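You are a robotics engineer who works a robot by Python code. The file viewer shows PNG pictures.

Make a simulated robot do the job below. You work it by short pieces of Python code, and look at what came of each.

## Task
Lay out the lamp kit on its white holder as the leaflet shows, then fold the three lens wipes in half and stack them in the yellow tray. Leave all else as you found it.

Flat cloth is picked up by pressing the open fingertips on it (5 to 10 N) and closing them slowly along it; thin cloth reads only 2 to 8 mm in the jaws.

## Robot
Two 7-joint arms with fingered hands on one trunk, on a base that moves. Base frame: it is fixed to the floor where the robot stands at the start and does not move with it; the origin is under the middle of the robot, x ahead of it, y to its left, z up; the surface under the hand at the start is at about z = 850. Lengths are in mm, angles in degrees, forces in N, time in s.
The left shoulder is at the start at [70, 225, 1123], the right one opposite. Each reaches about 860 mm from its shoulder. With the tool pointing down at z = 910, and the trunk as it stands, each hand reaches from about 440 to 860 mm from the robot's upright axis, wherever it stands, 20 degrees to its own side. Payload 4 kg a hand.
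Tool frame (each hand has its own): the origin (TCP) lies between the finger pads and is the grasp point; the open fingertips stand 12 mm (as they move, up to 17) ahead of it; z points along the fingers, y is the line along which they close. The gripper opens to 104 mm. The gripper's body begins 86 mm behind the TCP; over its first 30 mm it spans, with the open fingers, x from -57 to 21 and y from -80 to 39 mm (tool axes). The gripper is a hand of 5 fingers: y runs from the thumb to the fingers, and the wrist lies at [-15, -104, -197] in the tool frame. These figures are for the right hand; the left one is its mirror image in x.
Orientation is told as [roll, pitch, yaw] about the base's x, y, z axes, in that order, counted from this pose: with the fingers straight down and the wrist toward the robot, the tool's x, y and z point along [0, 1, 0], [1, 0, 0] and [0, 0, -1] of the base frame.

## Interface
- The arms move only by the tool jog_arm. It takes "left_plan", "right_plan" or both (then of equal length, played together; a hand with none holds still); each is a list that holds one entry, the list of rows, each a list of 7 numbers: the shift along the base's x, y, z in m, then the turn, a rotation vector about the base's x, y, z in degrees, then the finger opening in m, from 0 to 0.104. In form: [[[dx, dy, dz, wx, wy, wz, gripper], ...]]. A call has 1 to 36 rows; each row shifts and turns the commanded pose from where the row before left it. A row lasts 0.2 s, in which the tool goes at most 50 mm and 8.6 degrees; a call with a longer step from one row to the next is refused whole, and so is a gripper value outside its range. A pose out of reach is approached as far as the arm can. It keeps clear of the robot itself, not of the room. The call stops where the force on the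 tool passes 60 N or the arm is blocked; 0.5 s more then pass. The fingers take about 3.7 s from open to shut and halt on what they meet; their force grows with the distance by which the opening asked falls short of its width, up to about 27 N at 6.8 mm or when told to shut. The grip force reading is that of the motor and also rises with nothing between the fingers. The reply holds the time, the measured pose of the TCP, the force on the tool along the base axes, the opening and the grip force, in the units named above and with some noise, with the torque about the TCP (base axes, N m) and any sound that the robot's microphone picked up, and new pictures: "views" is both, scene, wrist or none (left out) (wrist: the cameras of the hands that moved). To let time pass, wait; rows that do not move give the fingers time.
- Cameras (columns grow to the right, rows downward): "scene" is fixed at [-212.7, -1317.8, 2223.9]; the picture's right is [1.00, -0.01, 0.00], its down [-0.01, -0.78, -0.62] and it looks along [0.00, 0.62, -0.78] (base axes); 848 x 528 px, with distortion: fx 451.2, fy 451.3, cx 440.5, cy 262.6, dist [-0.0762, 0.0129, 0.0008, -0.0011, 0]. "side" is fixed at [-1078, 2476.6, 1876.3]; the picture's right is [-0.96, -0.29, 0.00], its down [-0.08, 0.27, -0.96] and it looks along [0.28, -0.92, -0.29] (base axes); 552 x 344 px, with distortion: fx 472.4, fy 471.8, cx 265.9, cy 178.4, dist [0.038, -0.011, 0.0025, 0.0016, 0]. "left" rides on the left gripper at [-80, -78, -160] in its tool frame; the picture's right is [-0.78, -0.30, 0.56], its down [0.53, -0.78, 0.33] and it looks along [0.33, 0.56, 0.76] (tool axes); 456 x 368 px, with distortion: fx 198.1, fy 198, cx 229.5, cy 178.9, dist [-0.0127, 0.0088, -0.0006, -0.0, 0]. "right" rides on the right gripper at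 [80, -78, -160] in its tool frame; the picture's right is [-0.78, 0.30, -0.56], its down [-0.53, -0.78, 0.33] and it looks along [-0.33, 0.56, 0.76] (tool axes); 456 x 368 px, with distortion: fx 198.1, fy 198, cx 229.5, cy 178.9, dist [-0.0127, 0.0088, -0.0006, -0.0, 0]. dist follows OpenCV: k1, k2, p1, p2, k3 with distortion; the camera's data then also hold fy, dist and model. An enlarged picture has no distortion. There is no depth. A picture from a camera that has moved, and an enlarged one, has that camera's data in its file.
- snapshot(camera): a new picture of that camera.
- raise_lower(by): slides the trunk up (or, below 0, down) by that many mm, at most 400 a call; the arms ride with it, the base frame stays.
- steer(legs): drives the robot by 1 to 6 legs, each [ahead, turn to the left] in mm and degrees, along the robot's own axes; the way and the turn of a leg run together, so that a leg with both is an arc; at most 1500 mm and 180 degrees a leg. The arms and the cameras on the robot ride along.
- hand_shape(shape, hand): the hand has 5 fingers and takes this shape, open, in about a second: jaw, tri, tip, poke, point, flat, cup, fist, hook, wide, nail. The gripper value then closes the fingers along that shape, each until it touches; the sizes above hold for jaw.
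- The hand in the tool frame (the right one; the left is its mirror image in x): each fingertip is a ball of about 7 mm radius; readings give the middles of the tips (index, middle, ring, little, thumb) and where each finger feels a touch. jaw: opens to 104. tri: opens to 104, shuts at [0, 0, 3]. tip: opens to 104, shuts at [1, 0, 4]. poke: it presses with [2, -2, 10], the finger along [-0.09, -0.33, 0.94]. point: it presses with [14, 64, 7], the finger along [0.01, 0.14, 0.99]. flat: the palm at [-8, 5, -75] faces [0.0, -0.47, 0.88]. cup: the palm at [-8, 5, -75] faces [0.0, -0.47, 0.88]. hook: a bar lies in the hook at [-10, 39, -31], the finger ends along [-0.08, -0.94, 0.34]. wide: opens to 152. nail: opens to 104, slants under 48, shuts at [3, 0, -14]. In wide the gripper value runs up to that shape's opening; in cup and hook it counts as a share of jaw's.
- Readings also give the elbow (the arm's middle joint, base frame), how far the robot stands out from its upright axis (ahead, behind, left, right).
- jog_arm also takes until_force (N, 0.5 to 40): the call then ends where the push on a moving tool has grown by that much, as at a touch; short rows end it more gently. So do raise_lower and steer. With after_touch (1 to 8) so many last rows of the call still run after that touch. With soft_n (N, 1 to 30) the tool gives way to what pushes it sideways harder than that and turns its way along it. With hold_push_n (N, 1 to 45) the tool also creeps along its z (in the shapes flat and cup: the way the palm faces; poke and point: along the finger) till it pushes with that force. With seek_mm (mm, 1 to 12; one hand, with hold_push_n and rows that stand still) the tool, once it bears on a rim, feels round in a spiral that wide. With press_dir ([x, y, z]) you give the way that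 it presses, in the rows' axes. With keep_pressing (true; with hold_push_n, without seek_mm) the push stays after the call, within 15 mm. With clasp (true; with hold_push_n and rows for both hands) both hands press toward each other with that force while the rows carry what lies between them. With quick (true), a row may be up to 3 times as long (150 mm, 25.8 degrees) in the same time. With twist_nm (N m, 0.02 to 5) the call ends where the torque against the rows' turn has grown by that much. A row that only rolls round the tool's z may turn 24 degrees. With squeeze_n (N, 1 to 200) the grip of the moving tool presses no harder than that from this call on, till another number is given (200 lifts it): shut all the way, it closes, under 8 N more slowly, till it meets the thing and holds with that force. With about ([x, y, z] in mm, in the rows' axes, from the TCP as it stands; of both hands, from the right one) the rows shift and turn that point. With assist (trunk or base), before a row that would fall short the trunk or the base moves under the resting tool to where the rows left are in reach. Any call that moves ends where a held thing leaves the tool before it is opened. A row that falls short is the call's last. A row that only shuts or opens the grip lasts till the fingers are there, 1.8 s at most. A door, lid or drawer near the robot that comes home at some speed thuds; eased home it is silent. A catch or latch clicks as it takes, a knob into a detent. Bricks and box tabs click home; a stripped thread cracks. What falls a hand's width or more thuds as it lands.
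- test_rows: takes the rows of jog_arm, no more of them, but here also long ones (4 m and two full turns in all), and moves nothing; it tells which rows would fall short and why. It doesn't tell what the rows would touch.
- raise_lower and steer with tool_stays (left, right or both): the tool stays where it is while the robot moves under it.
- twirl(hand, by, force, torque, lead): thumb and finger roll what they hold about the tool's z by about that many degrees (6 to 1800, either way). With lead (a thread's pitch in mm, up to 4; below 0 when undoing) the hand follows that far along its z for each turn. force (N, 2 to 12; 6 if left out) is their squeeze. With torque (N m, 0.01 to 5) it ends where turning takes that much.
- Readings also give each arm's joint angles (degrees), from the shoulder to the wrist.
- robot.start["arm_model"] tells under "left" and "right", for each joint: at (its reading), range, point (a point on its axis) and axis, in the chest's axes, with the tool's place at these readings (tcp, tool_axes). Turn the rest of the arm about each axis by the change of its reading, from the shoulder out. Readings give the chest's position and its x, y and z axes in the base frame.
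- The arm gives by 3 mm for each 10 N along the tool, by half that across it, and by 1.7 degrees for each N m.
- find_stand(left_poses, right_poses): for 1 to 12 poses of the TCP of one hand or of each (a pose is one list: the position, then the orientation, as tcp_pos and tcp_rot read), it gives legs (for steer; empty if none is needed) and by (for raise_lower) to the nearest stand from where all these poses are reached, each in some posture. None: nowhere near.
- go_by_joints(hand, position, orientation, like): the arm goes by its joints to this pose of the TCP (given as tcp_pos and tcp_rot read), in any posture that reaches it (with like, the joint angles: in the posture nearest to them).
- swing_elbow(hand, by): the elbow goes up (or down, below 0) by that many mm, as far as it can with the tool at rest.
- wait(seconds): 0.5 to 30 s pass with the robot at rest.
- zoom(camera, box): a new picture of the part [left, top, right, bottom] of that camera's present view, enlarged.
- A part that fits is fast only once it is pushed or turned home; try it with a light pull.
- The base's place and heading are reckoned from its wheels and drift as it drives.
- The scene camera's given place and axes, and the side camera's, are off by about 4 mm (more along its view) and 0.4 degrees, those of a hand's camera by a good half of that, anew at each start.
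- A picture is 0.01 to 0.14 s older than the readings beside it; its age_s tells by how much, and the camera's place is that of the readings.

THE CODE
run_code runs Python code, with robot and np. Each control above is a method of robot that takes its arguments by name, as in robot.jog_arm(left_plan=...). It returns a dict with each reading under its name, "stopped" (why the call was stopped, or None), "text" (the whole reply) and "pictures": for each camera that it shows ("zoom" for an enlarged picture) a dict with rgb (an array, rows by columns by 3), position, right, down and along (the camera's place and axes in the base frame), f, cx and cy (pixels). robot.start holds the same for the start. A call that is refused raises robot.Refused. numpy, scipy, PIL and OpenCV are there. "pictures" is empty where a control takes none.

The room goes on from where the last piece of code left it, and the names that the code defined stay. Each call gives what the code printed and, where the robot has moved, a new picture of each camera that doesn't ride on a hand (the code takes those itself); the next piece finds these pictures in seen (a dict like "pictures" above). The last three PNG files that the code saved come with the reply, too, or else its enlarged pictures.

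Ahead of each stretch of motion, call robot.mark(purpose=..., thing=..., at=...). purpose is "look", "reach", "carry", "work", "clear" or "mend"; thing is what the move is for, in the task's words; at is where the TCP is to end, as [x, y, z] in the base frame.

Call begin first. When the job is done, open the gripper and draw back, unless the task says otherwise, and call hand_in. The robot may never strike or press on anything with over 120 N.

Request:
begin()

```text
The code runs in /workdir/runs/start0.
clock: 0.0
left_tcp_pos: [438.2, 173.0, 1004.3]
left_tcp_rot: [0.0, 0.0, 0.0]
left_wrist_force: [0.0, 0.0, 0.0]
left_torque: [0.0, 0.0, 0.0]
left_finger_gap: 103.7
left_finger_force: 0.0
left_shape: jaw
left_fingertips: [[-6.1, 58.0, 3.0], [10.7, 58.5, 4.3], [28.1, 59.6, 0.4], [42.3, 57.2, -19.7], [-0.3, -58.7, 2.3]]
left_joint angles: [79.0, 52.0, -59.4, 136.0, 63.5, -102.4, 73.3]
left_elbow: [285.0, 475.0, 1092.0]
right_tcp_pos: [497.4, -277.2, 1014.8]
right_tcp_rot: [0.0, 0.1, 0.0]
right_wrist_force: [0.0, 0.0, 0.0]
right_torque: [0.0, 0.0, 0.0]
right_finger_gap: 103.7
right_finger_force: 0.1
right_shape: jaw
right_fingertips: [[6.7, 57.8, 3.6], [-11.4, 59.1, 3.8], [-27.6, 58.6, 0.2], [-43.2, 56.8, -18.8], [-0.3, -59.1, 1.6]]
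right_joint angles: [60.9, 59.7, -36.3, 122.9, 62.1, -97.6, 46.5]
right_elbow: [232.0, -504.0, 1052.0]
trunk travel left (down, up): [-618.0, 322.0]
robot x, y, heading: [1.8, 1.2, -0.5]
stands out: [570.0, 270.0, 550.0, 580.0]
chest position: [0.2, -0.0, 1123.2]
chest axes: [[1.0, 0.0, -0.0001], [0.0, 1.0, 0.0], [0.0001, 0.0, 1.0]]
at 0 s; pictures: scene, side
```

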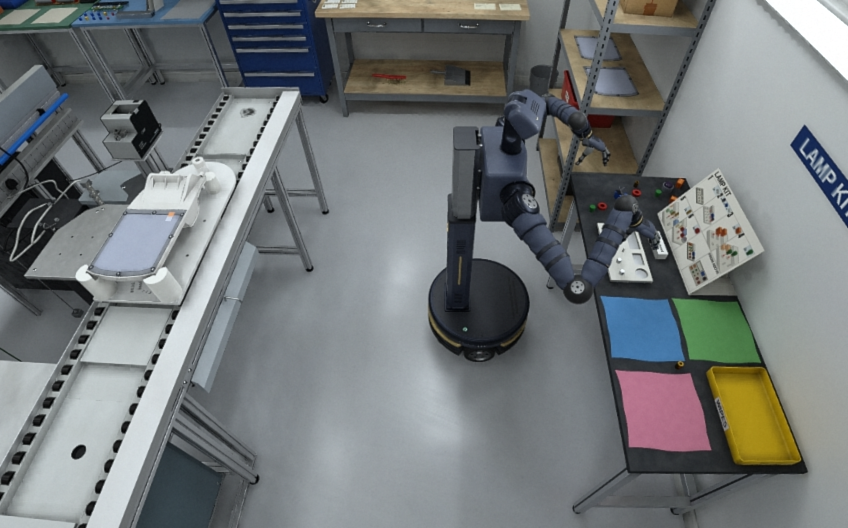

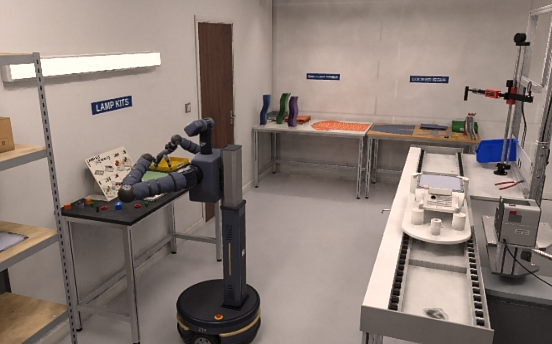

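```python
from PIL import Image
import cv2, json
def save(p,name,scale=1):
    im=Image.fromarray(np.asarray(p['rgb']).astype(np.uint8))
    if scale!=1: im=im.resize((int(im.width*scale),int(im.height*scale)),Image.LANCZOS)
    im.save(name)
z1=robot.zoom(camera='scene',box=[650,160,780,300])['pictures']['zoom']
print({k:v for k,v in z1.items() if k!='rgb'}, z1['rgb'].shape)
z2=robot.zoom(camera='scene',box=[570,160,710,300])['pictures']['zoom']
z3=robot.zoom(camera='scene',box=[580,280,820,490])['pictures']['zoom']
save(z1,'a.png');save(z2,'b.png');save(z3,'c.png')
print(robot.start.keys())
```

```text
{'position': array([ -212.7, -1317.8,  2223.9]), 'right': array([ 1.   , -0.008,  0.   ]), 'down': array([-0.0063, -0.7849, -0.6196]), 'along': array([ 0.0049,  0.6196, -0.7849]), 'f': 1617.6, 'cx': -598.7, 'cy': 387.2, 'age_s': 0.03} (527, 848, 3)
dict_keys(['stopped', 'text', 'clock', 'left_tcp_pos', 'left_tcp_rot', 'left_wrist_force', 'left_torque', 'left_finger_gap', 'left_finger_force', 'left_shape', 'left_fingertips', 'left_joint angles', 'left_elbow', 'right_tcp_pos', 'right_tcp_rot', 'right_wrist_force', 'right_torque', 'right_finger_gap', 'right_finger_force', 'right_shape', 'right_fingertips', 'right_joint angles', 'right_elbow', 'trunk travel left (down, up)', 'robot x, y, heading', 'stands out', 'chest position', 'chest axes', 'pictures', 'arm_model'])
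at 0 s; pictures: a.png, b.png, c.png
```

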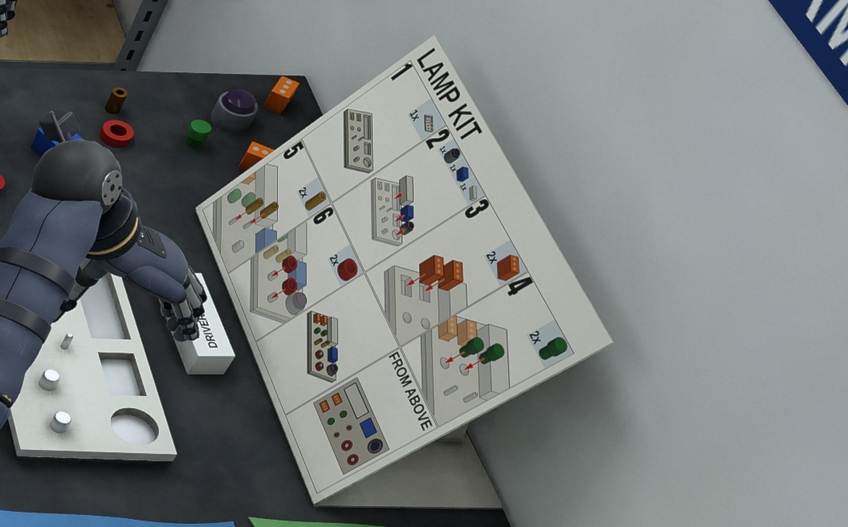

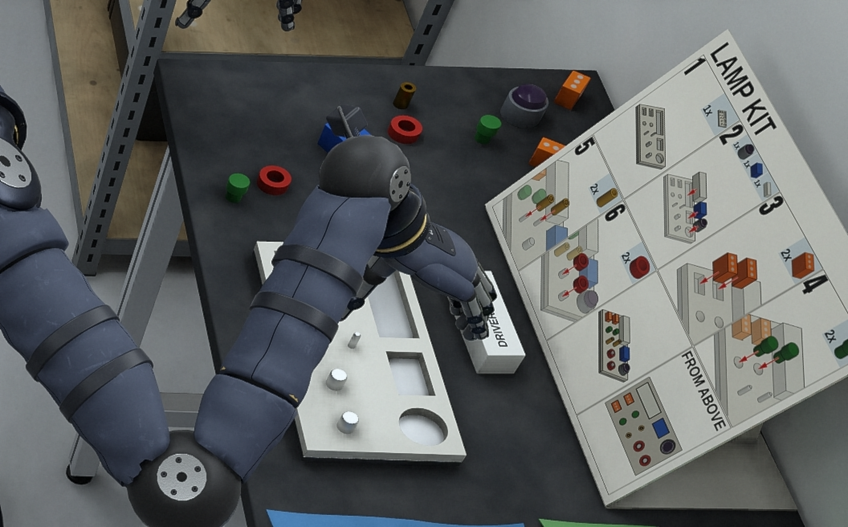

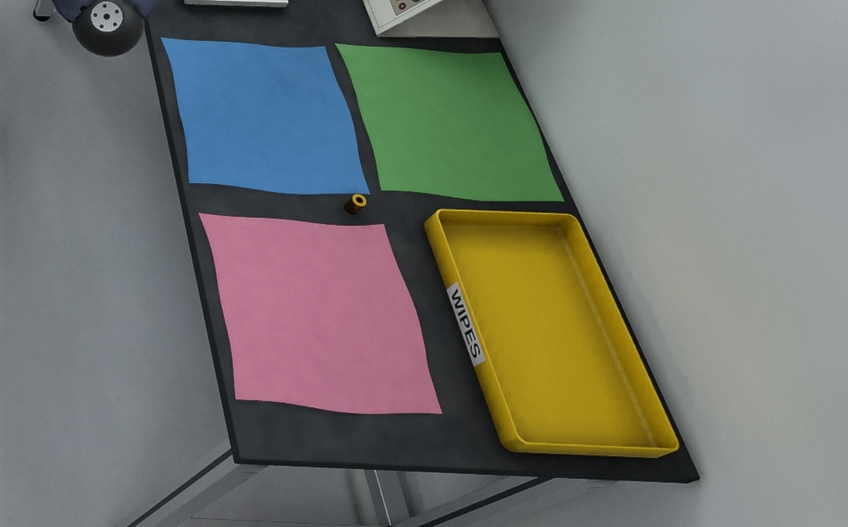

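```python
L=robot.snapshot(camera='left')['pictures']['left']
R=robot.snapshot(camera='right')['pictures']['right']
save(L,'a.png',2);save(R,'b.png',2)
for p in (L,R): print({k:v for k,v in p.items() if k!='rgb'})
z=robot.zoom(camera='side',box=[55,135,205,235])['pictures']['zoom']
save(z,'c.png')
print(robot.start['arm_model'])
print(robot.start['pictures']['scene'].keys())
```

```text
{'position': array([ 359.8,   92.5, 1164.6]), 'right': array([-0.2959, -0.7764, -0.5564]), 'down': array([-0.7766,  0.5347, -0.333 ]), 'along': array([ 0.5561,  0.3336, -0.7612]), 'f': 198.1, 'cx': 229.5, 'cy': 178.9, 'fy': 198.0, 'dist': array([-0.0127,  0.0088, -0.0006, -0.    ,  0.    ]), 'model': 'radial', 'age_s': 0.024}
{'position': array([ 419. , -196. , 1174.7]), 'right': array([ 0.2964, -0.776 ,  0.5569]), 'down': array([-0.7774, -0.5347, -0.3313]), 'along': array([ 0.5548, -0.3347, -0.7617]), 'f': 198.1, 'cx': 229.5, 'cy': 178.9, 'fy': 198.0, 'dist': array([-0.0127,  0.0088, -0.0006, -0.    ,  0.    ]), 'model': 'radial', 'age_s': 0.047}
{'left': {'at': [79.04, 52.03, -59.42, 136.01, 63.53, -102.41, 73.25], 'range': [[-66.0, 170.0], [-23.0, 147.0], [-147.0, 147.0], [2.0, 144.0], [-164.0, 164.0], [-115.0, 115.0], [-172.0, 172.0]], 'point': [[69.8, 155.0, 0.1], [69.8, 225.0, 0.1], [129.6, 303.1, -11.5], [284.4, 474.6, -31.1], [313.3, 385.2, 6.5], [333.4, 188.1, 78.4], [366.5, 188.1, 34.5]], 'axis': [[0.0, -1.0, 0.0], [0.1901, 0.0, 0.9818], [-0.604, -0.7884, 0.1169], [0.2301, -0.313, -0.9214], [-0.0955, 0.935, -0.3415], [-0.7644, -0.2886, -0.5766], [-0.6022, 0.0001, 0.7983]], 'slides': [False, False, False, False, False, False, False], 'tcp': [437.9, 173.0, -118.7], 'tool_axes': [[-0.0003, 1.0, -0.0004], [1.0, 0.0003, 0.0005], [0.0005, -0.0004, -1.0]]}, 'right': {'at': [60.95, 59.69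, -36.33, 122.86, 62.13, -97.64, 46.54], 'range': [[-66.0, 170.0], [-23.0, 147.0], [-147.0, 147.0], [2.0, 144.0], [-164.0, 164.0], [-115.0, 115.0], [-172.0, 172.0]], 'point': [[69.8, -155.0, 0.1], [69.8, -225.0, 0.1], [113.5, -310.4, -24.2], [232.2, -503.9, -71.6], [294.8, -443.8, -19.6], [392.8, -292.1, 89.1], [425.9, -292.1, 45.2]], 'axis': [[0.0, -1.0, 0.0], [-0.4855, 0.0, -0.8742], [0.4412, -0.8633, -0.245], [-0.3203, -0.4065, 0.8556], [0.4648, 0.7196, 0.5159], [0.58, -0.6877, 0.4366], [0.6013, -0.0003, -0.7991]], 'slides': [False, False, False, False, False, False, False], 'tcp': [497.1, -277.1, -108.2], 'tool_axes': [[0.0, 1.0, -0.0003], [1.0, 0.0, -0.0007], [-0.0007, -0.0003, -1.0]]}}
dict_keys(['position', 'right', 'down', 'along', 'f', 'cx', 'cy', 'fy', 'dist', 'model', 'age_s', 'rgb'])
at 0 s; pictures: a.png, b.png, c.png
```

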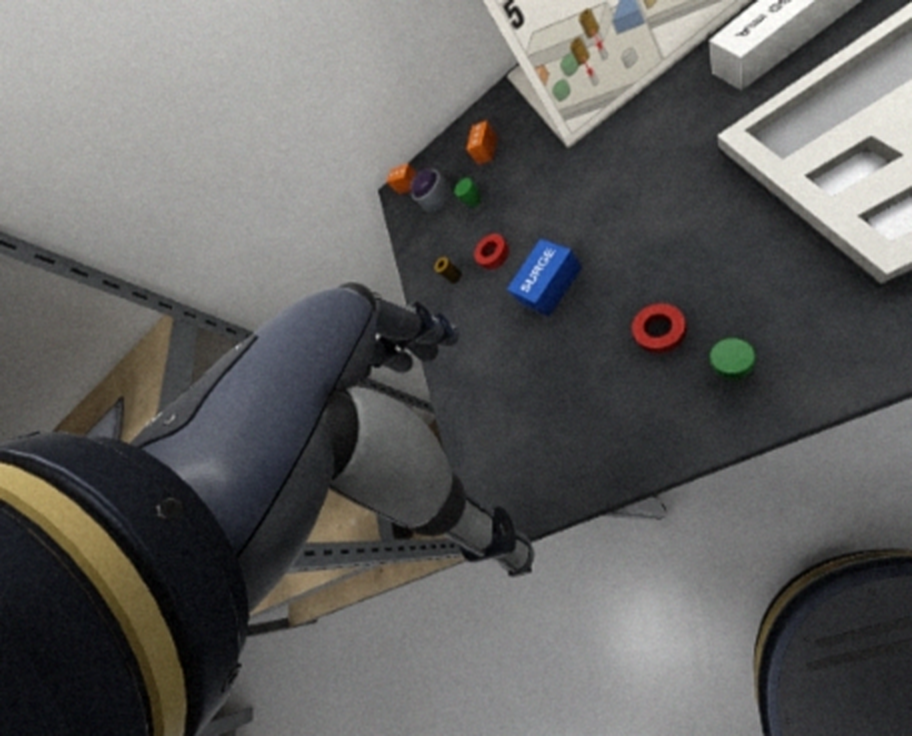

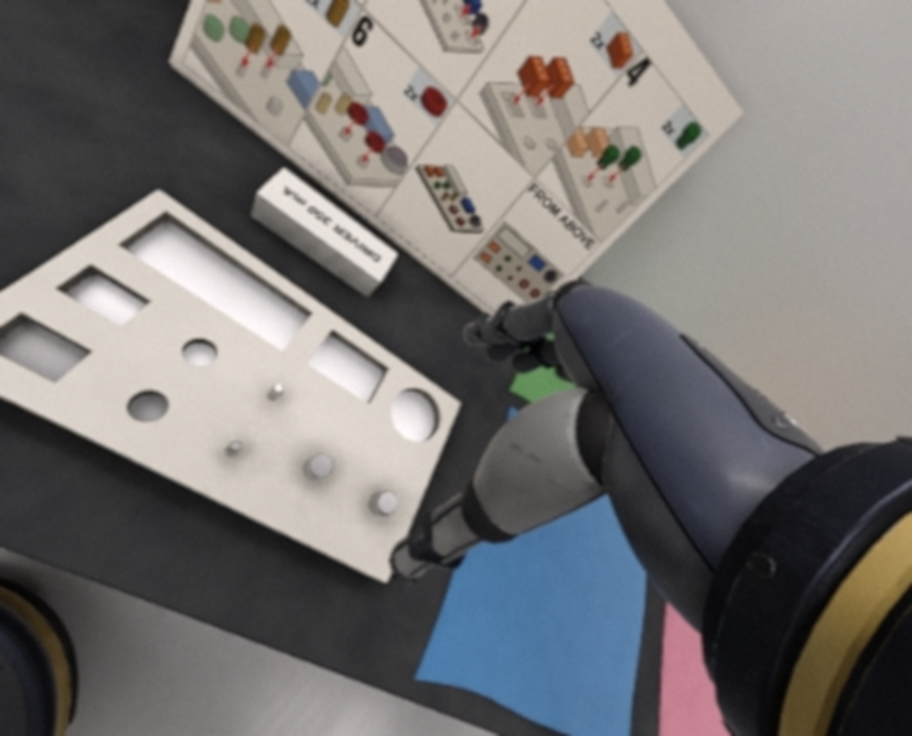

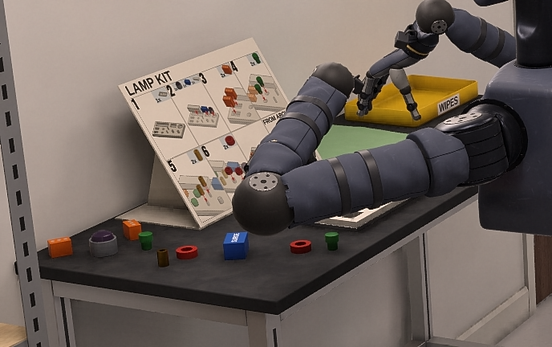

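```python
def ray(p,u,v):
    fy=p.get('fy',p['f'])
    x=(u-p['cx'])/p['f']; y=(v-p['cy'])/fy
    if p.get('dist') is not None:
        K=np.array([[p['f'],0,p['cx']],[0,fy,p['cy']],[0,0,1.]])
        x,y=cv2.undistortPoints(np.array([[[u,v]]],float),K,np.array(p['dist'],float))[0,0]
    d=x*np.array(p['right'])+y*np.array(p['down'])+np.array(p['along'])
    return np.array(p['position'],float),d/np.linalg.norm(d)
def onz(p,u,v,z):
    o,d=ray(p,u,v); return o+d*(z-o[2])/d[2]
def proj(p,P):
    P=np.atleast_2d(np.array(P,float))-np.array(p['position'])
    c=np.stack([P@np.array(p['right']),P@np.array(p['down']),P@np.array(p['along'])],-1)
    x=c[:,0]/c[:,2];y=c[:,1]/c[:,2]
    if p.get('dist') is not None:
        k1,k2,p1,p2,k3=p['dist'];r2=x*x+y*y
        f=1+k1*r2+k2*r2*r2+k3*r2**3
        x,y=x*f+2*p1*x*y+p2*(r2+2*x*x),y*f+p1*(r2+2*y*y)+2*p2*x*y
    return np.stack([x*p['f']+p['cx'],y*p.get('fy',p['f'])+p['cy']],-1)
def tri(*obs):
    A=np.zeros((3,3));b=np.zeros(3);rs=[]
    for p,u,v in obs:
        o,d=ray(p,u,v);M=np.eye(3)-np.outer(d,d);A+=M;b+=M@o;rs.append((o,M))
    X=np.linalg.solve(A,b)
    return X,[round(float(np.linalg.norm(M@(X-o))),1) for o,M in rs]
def zoom(cam,box): return robot.zoom(camera=cam,box=box)['pictures']['zoom']
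np.set_printoptions(precision=1,suppress=True,linewidth=150)
# rectify leaflet
zl=zoom('scene',[645,165,786,253]); zl2=zoom('scene',[645,215,786,303])
c0=[(434,36),(613,343),(315,503),(196,208)]  # TL,TR,BR,BL in z1
outs=[]
for zz in (zl,zl2):
    src=np.array([proj(zz,ray(z1,*c)[0]+1000*ray(z1,*c)[1])[0] for c in c0],np.float32)
    H=cv2.getPerspectiveTransform(src,np.array([[0,0],[1500,0],[1500,1100],[0,1100]],np.float32))
    outs.append(cv2.warpPerspective(zz['rgb'],H,(1500,1100),flags=cv2.INTER_CUBIC))
o=np.where(outs[0].sum(-1,keepdims=True)>60,outs[0],outs[1])
Image.fromarray(o).save('a.png')
save(zl,'b.png');save(zl2,'c.png')
```

```text
at 0 s; pictures: a.png, b.png, c.png
```

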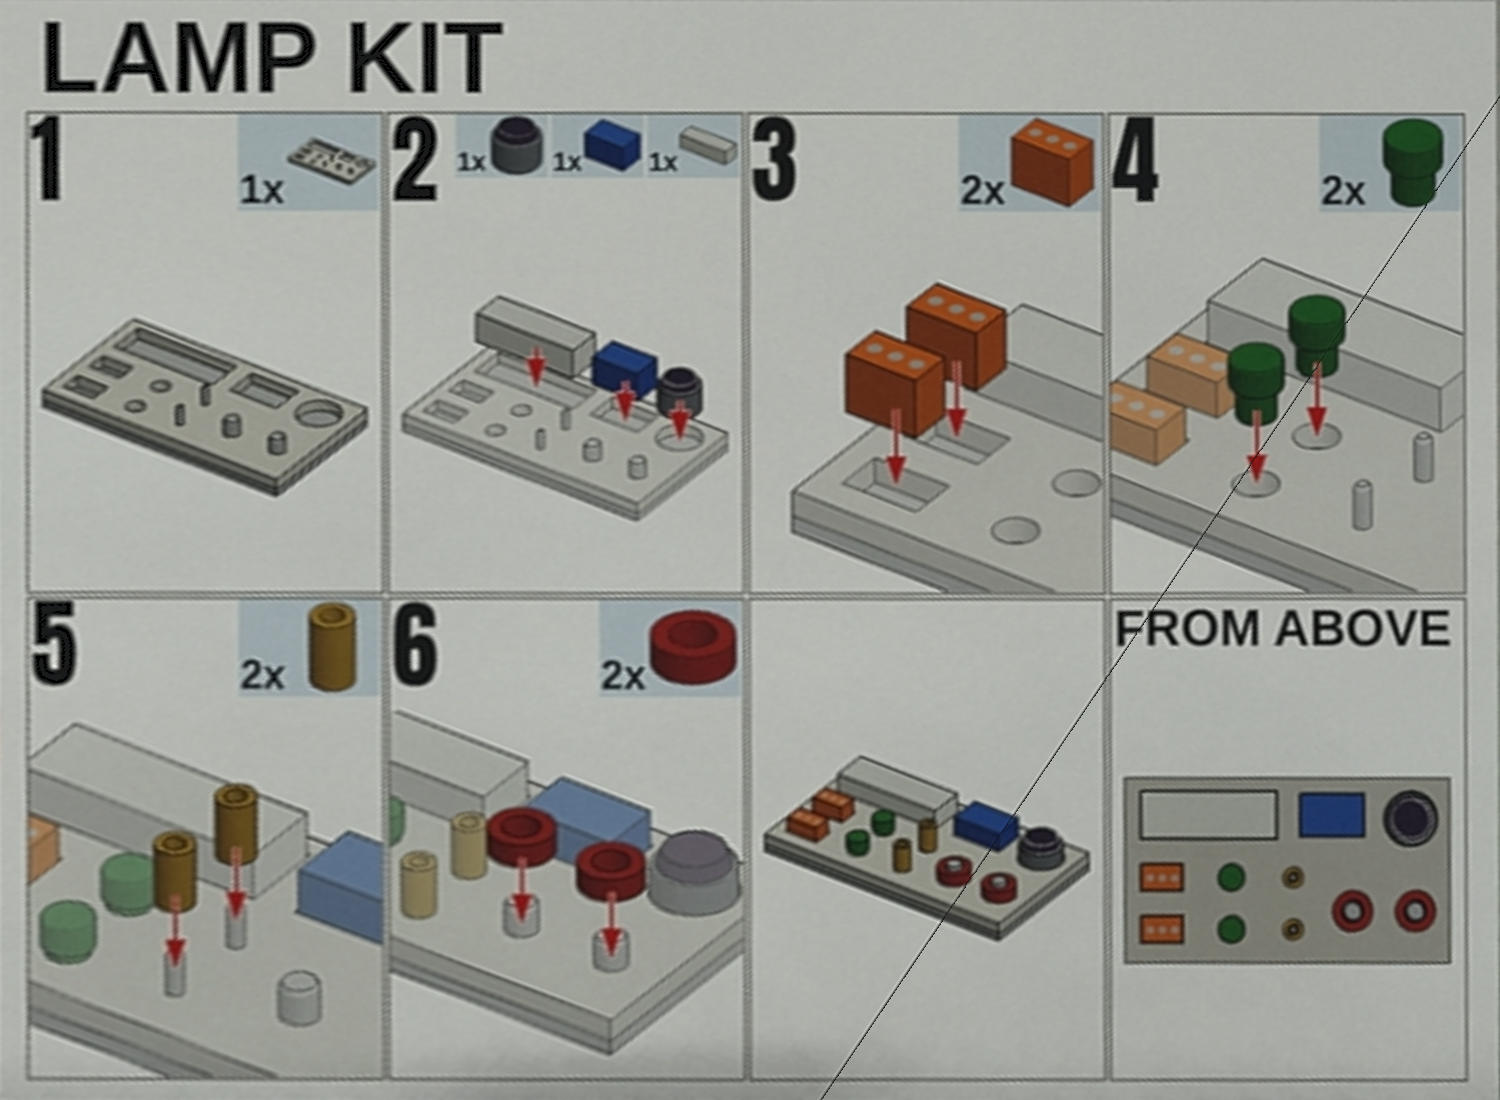

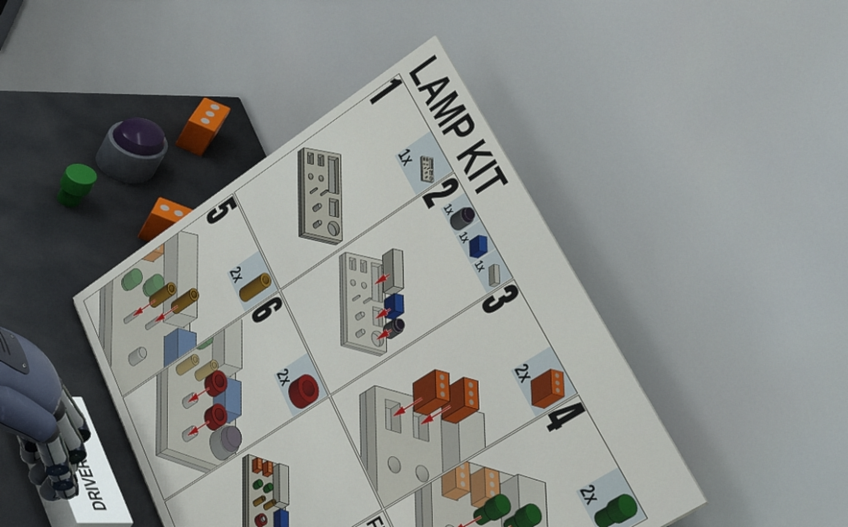

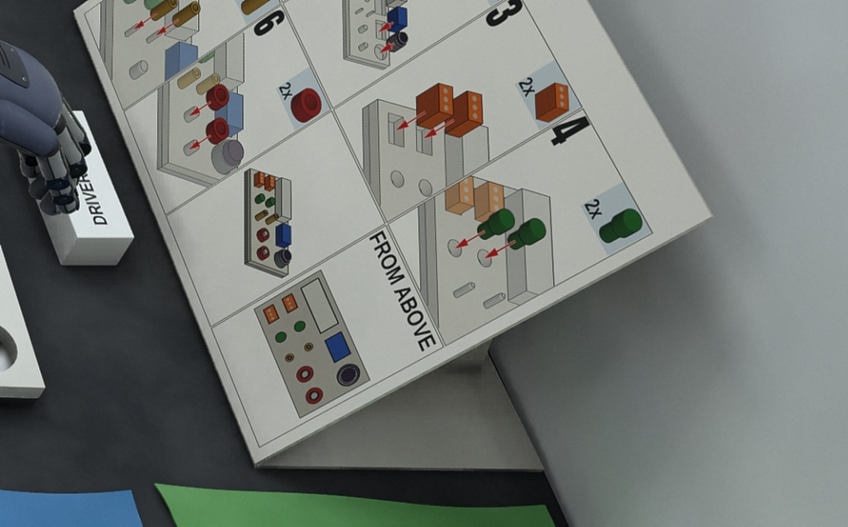

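```python
Ra=zoom('right',[0,80,130,230]); Rb=zoom('right',[110,140,240,300]); Rc=zoom('right',[110,70,220,160])
save(Ra,'a.png',2);save(Rb,'b.png',2);save(Rc,'c.png',2)
print(Ra['rgb'].shape,{k:v for k,v in Ra.items() if k!='rgb'})
```

```text
(373, 456, 3) {'position': array([ 419. , -196. , 1174.7]), 'right': array([ 0.3, -0.8,  0.6]), 'down': array([-0.8, -0.5, -0.3]), 'along': array([ 0.6, -0.3, -0.8]), 'f': 489.6, 'cx': 581.5, 'cy': 245.2, 'age_s': 0.047}
at 0 s; pictures: a.png, b.png, c.png
```

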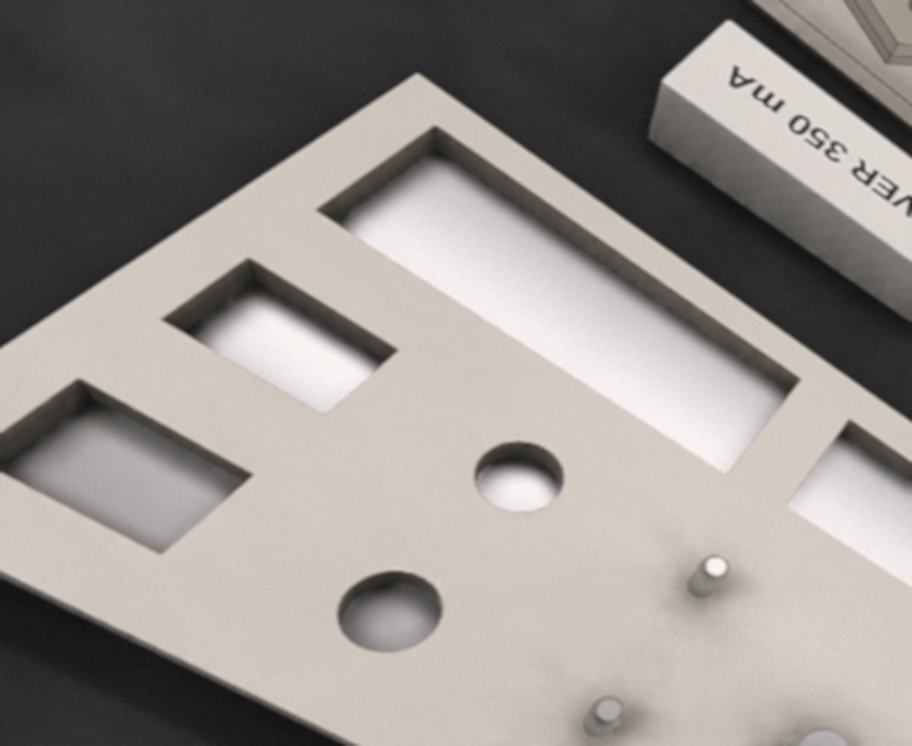

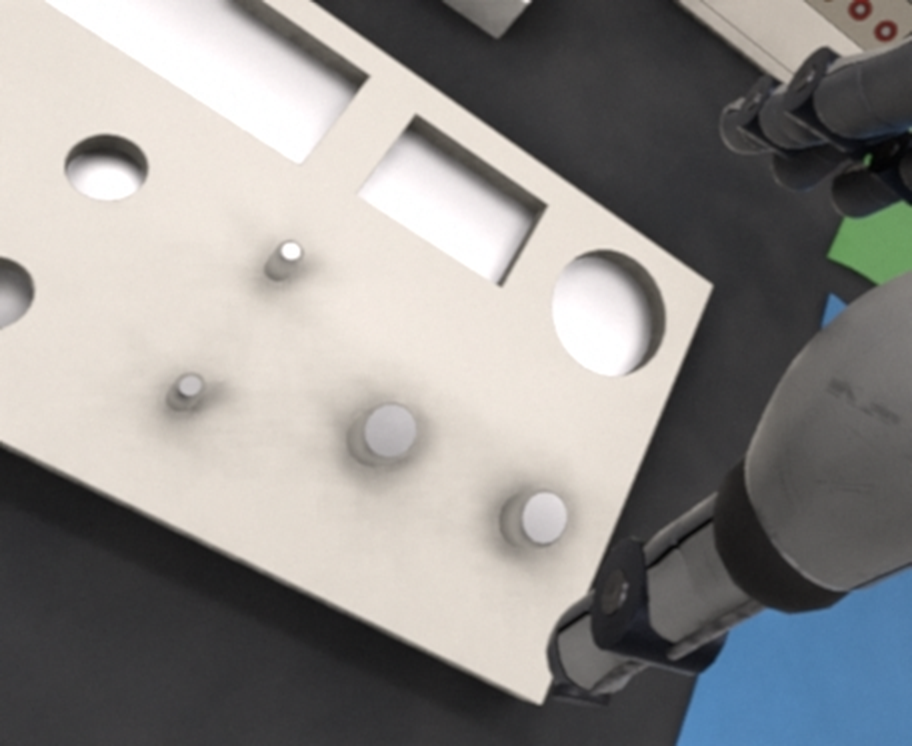

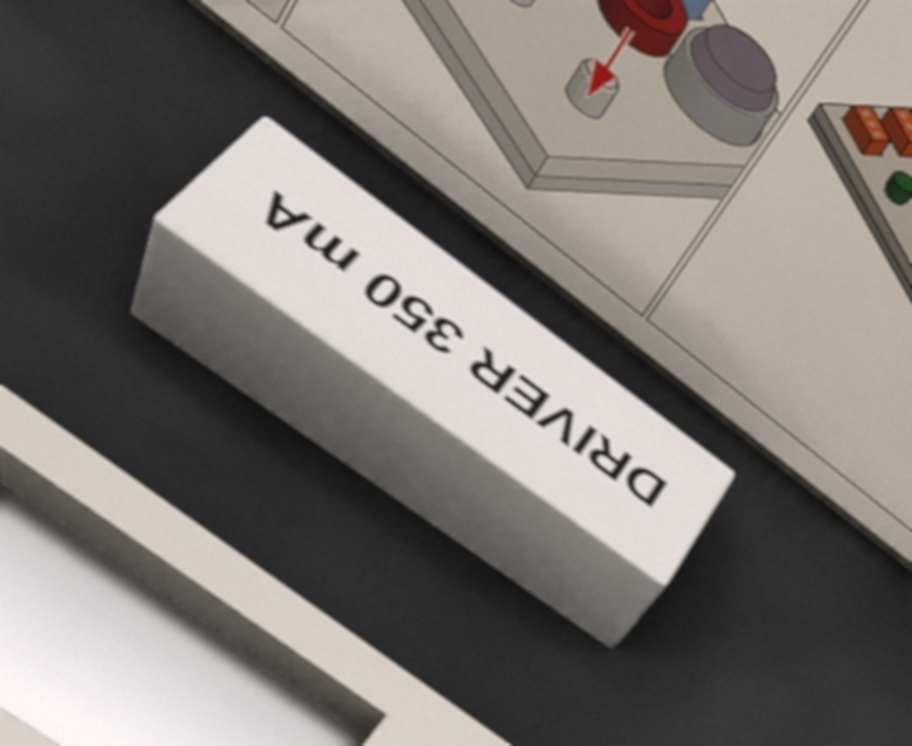

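```python
La=zoom('left',[345,0,456,145]); Lb=zoom('left',[185,55,300,160]); Lc=zoom('left',[305,135,390,200])
save(La,'a.png',2);save(Lb,'b.png',2);save(Lc,'c.png',2)
np.set_printoptions(precision=2,suppress=True,linewidth=150)
```

```text
at 0 s; pictures: a.png, b.png, c.png
```

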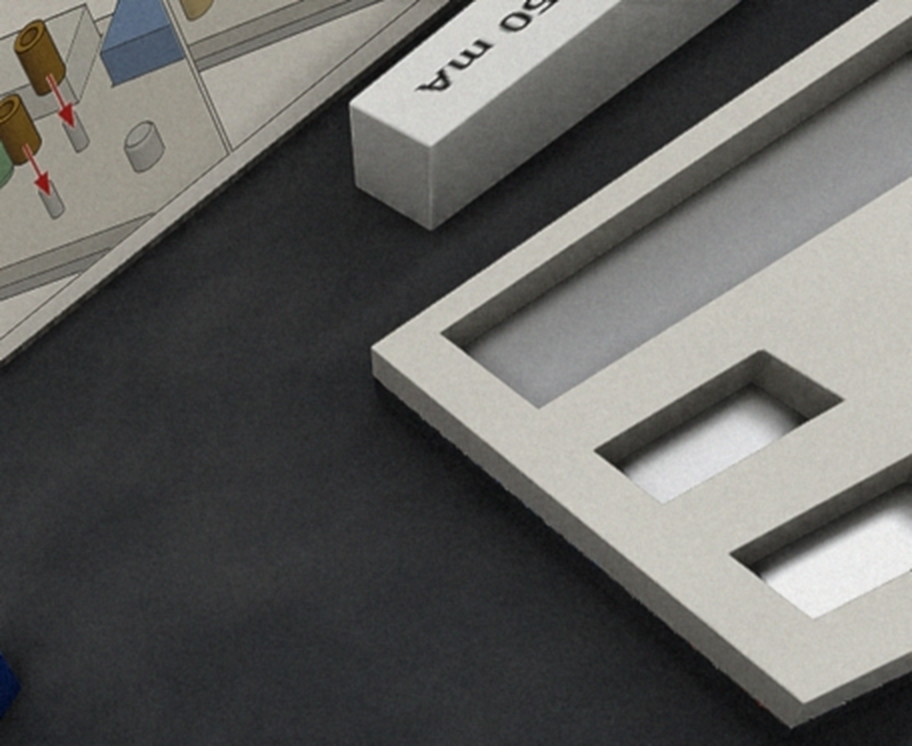

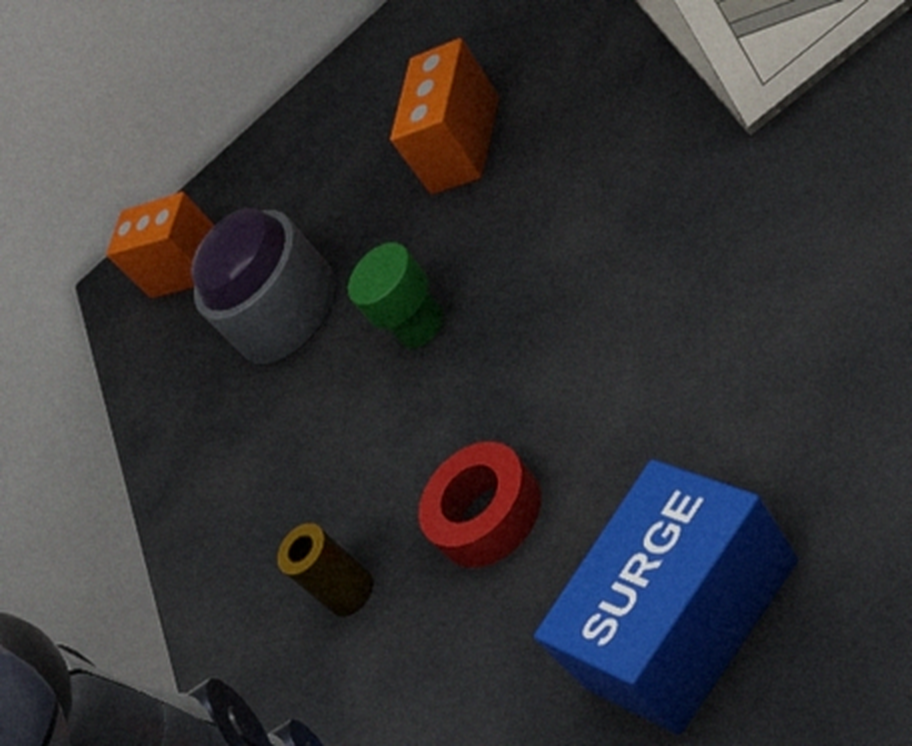

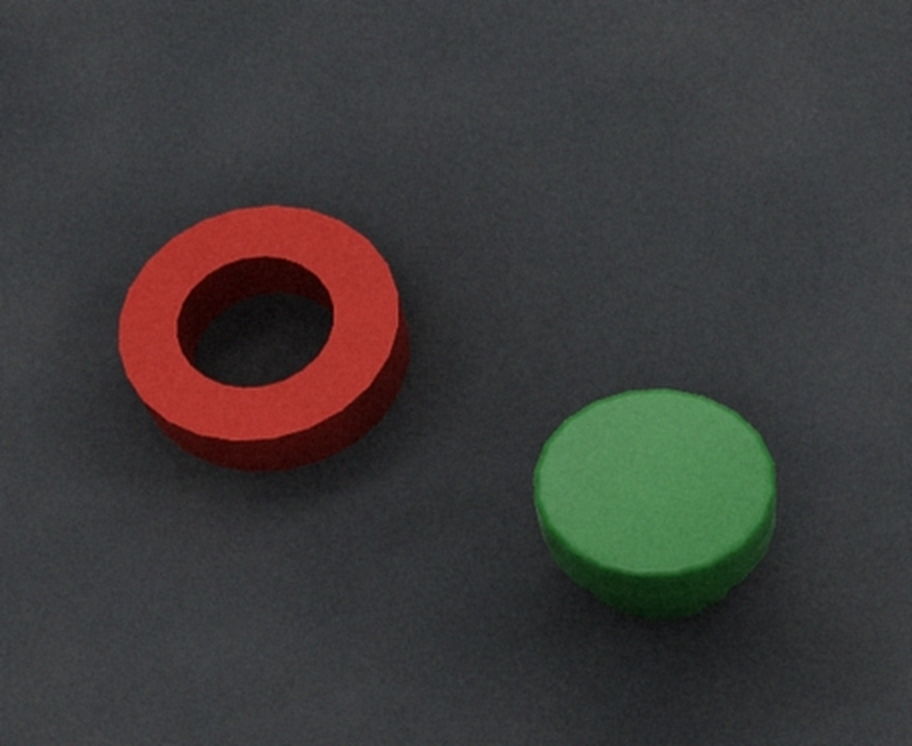

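```python
def h(p,u,v): return (p,(u-0.5)/2,(v-0.5)/2)
pairs={'corner':((417,72),(371,347)),'drvpk1':((436,126),(440,333)),'drvpk2':((317,210),(539,408)),
't1a':((249,258),(594,451)),'t1b':((162,319),(662,503)),'t1c':((398,350),(763,349)),'t1d':((324,414),(845,400)),'t2a':((78,379),(729,554))}
for k,(a,b) in pairs.items(): print(k,*tri(h(Ra,*a),h(La,*b)))
print('drv top near',*tri(h(Rc,154,216),h(La,431,146)))
print('drv top far',*tri(h(Rc,265,116),h(La,350,103)))
print('drv bot near',*tri(h(Rc,131,313),h(La,431,230)))
Sa=zoom('scene',[580,165,700,225]); Sb=zoom('scene',[590,215,700,295])
Sd=zoom('side',[62,190,154,225])
save(Sa,'a.png',2);save(Sb,'b.png',2);save(Sd,'c.png',2)
```

```text
corner [609.67 -55.76 872.48] [0.6, 0.6]
drvpk1 [598.43 -69.12 871.81] [0.3, 0.3]
drvpk2 [556.31 -66.99 871.93] [0.2, 0.2]
t1a [535.36 -65.83 871.74] [0.2, 0.2]
t1b [511.41 -64.5  871.95] [0.1, 0.1]
t1c [ 533.5  -104.11  871.85] [0.1, 0.1]
t1d [ 509.44 -102.9   871.63] [0.1, 0.1]
t2a [490.33 -63.49 871.9 ] [0.2, 0.2]
drv top near [ 653.17 -103.7   882.02] [0.7, 0.7]
drv top far [ 692.55 -104.25  881.91] [0.8, 0.8]
drv bot near [ 653.67 -103.9   850.78] [0.3, 0.3]
at 0 s; pictures: a.png, b.png, c.png
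```

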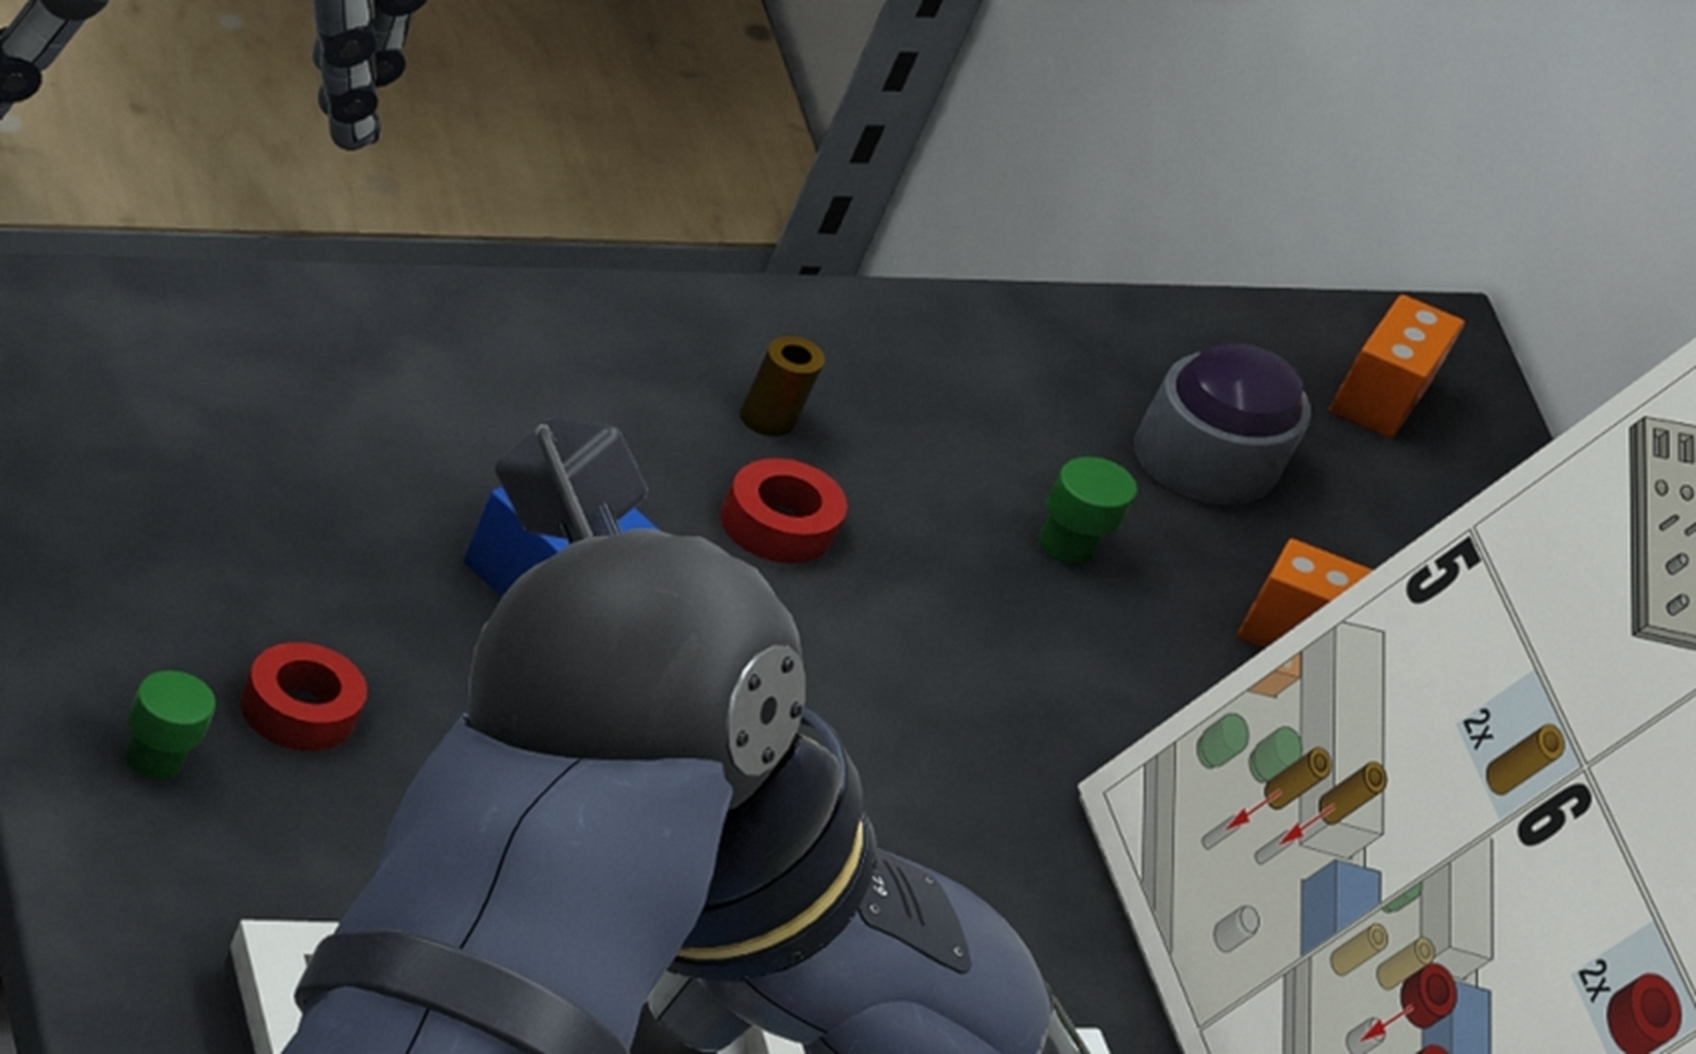

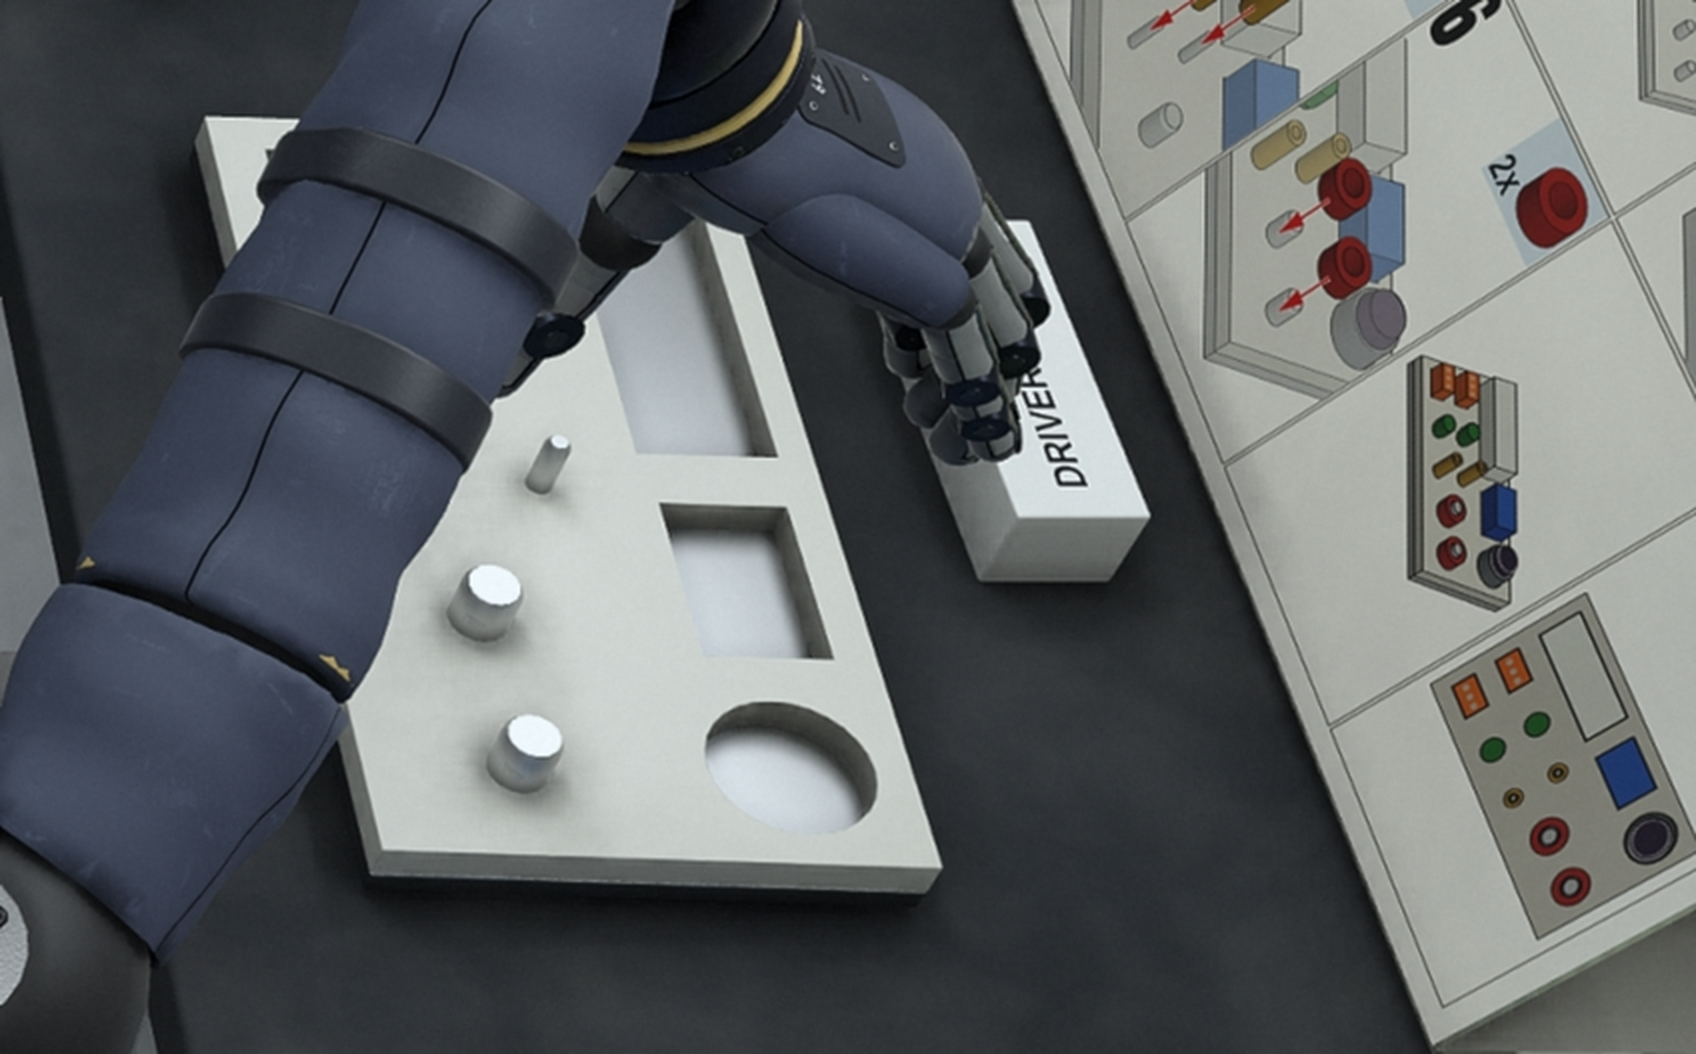

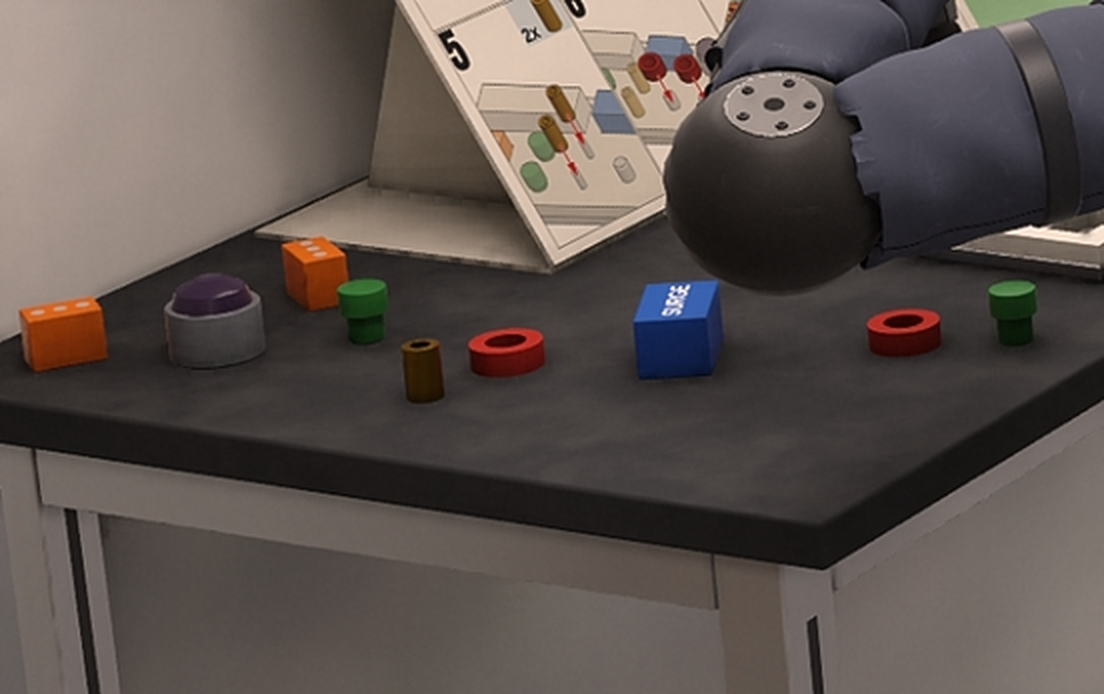

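```python
from scipy.optimize import least_squares
from scipy.spatial.transform import Rotation as Rot
OBS=[]
def add(cam,p,d):
    for k,(u,v) in d.items(): OBS.append((k,cam,p,(u-0.5)/2,(v-0.5)/2))
add('S',Sa,dict(sl1=(796,355),r1=(790,496),g1=(1096,485),r2=(309,680),g2=(175,697),tA1=(1426,317),tA2=(1414,334),tA3=(1402,351),tB3=(1303,565),tB2=(1337,578),cNL=(241,920)))
add('L',Lb,dict(sl1=(301,549),r1=(470,494),g1=(378,274),tA1=(124,229),tA2=(143,222),tA3=(162,217),tB1=(431,63),tB2=(425,88),tB3=(419,113),s1=(653,460),s2=(757,495),s3=(635,683),s4=(534,637)))
add('L',Lc,dict(r2=(257,322),g2=(655,480)))
add('D',Sd,dict(sl1=(421,344),r1=(506,339),g1=(362,286),r2=(904,319),g2=(1012,288),tA1=(38,312),tA2=(60,308),tA3=(82,304),tB1=(308,243),tB2=(314,248),tB3=(320,254),s1=(646,284),s2=(719,281),s3=(709,316),s4=(634,318)))
add('S',Sb,dict(cNL=(204,116),cNR=(383,850),cFR=(942,866),dpNR=(636,453),dpFR=(777,457),spNL=(660,504),spFL=(787,507),spFR=(834,659),spNR=(703,657),pinF=(560,442),po1=(494,584),po2=(535,736),dNR=(1018,517),dFR=(1150,517),dFL=(1030,220),dNRb=(979,581)))
add('R',Rb,dict(cFR=(713,286),cNR=(541,705),dpFR=(370,75),dpNR=(300,163),spFL=(415,115),spFR=(547,205),spNR=(501,287),spNL=(358,193),pinF=(291,251),po1=(390,430),po2=(545,517)))
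add('R',Rc,dict(dFR=(736,474),dNR=(667,584),dNRb=(612,648),dNL=(154,216),dFL=(265,116),dNLb=(131,313)))
add('L',La,dict(dNL=(431,146),dFL=(350,103),dNLb=(431,230),cNL=(803,704)))
for k,(a,b) in pairs.items(): add('R',Ra,{k:a}); add('L',La,{k:b})
def corr(p,c):
    q=dict(p); Rm=Rot.from_rotvec(np.radians(c[3:6])).as_matrix()
    q['position']=np.array(p['position'])+c[:3]
    for k in('right','down','along'): q[k]=Rm@np.array(p[k])
    return q
names=sorted({o[0] for o in OBS}); cams=['S','D','L','R']
X0=np.array([tri(*[(o[2],o[3],o[4]) for o in OBS if o[0]==n])[0] for n in names])
sig={'S':(4,.3),'D':(4,.3),'L':(1.5,.17),'R':(1.5,.17)}
def res(x):
    C=x[:24].reshape(4,6);X=x[24:].reshape(-1,3);r=[]
    for n,c,p,u,v in OBS:
        r+=list((proj(corr(p,C[cams.index(c)]),X[names.index(n)])[0]-[u,v])/0.6)
    for i,c in enumerate(cams): r+=list(C[i,:3]/sig[c][0])+list(C[i,3:]/sig[c][1])
    return np.array(r)
s=least_squares(res,np.r_[np.zeros(24),X0.ravel()],loss='soft_l1')
CC=dict(zip(cams,s.x[:24].reshape(4,6))); PT=dict(zip(names,s.x[24:].reshape(-1,3)))
print(np.sqrt((s.fun**2).mean()))
for k in CC: print(k,CC[k])
for k in PT: print(k,PT[k])
```

```text
0.4371524477737142
S [-0.49  0.91  0.9  -0.09 -0.03 -0.04]
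D [ 0.39  0.09 -1.4   0.18 -0.01  0.09]
L [-0.82  0.38  2.02  0.06  0.03  0.02]
R [ 0.84 -0.54 -1.76  0.02  0.02  0.  ]
cFR [ 595.55 -346.51  872.38]
cNL [450.53 -48.21 870.83]
cNR [ 435.93 -338.79  871.51]
corner [610.53 -56.35 871.41]
dFL [ 693.38 -104.78  881.31]
dFR [ 691.99 -224.77  881.6 ]
dNL [ 653.79 -104.31  881.43]
dNLb [ 654.24 -104.5   849.96]
dNR [ 652.73 -224.34  881.76]
dNRb [ 652.68 -224.14  850.51]
dpFR [ 593.06 -191.68  871.11]
dpNR [ 550.81 -189.65  871.01]
drvpk1 [599.18 -69.76 870.84]
drvpk2 [556.96 -67.71 870.93]
g1 [770.08 136.98 877.97]
g2 [448.61  41.01 878.09]
pinF [ 517.13 -202.16  891.37]
po1 [ 485.28 -253.53  887.48]
po2 [ 482.63 -309.96  887.47]
r1 [678.11 147.85 862.78]
r2 [499.46  63.11 863.34]
s1 [626.66  98.2  880.81]
s2 [595.46  82.5  881.26]
s3 [569.15 130.8  881.58]
s4 [600.26 147.5  882.22]
sl1 [689.66 199.88 877.59]
spFL [ 589.79 -211.75  871.36]
spFR [ 587.35 -269.69  870.92]
spNL [ 552.23 -209.97  871.16]
spNR [ 549.24 -268.12  870.37]
t1a [535.96 -66.58 870.72]
t1b [511.95 -65.25 870.86]
t1c [ 533.88 -104.91  871.23]
t1d [ 509.8  -103.73  870.97]
t2a [490.82 -64.26 870.77]
tA1 [905.48 216.76 877.79]
tA2 [898.64 208.18 877.88]
tA3 [891.81 199.96 877.76]
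tB1 [841.69  85.91 878.01]
tB2 [833.33  92.13 877.81]
tB3 [824.69  98.42 877.59]
at 0 s; pictures: none, as the robot has not moved
```

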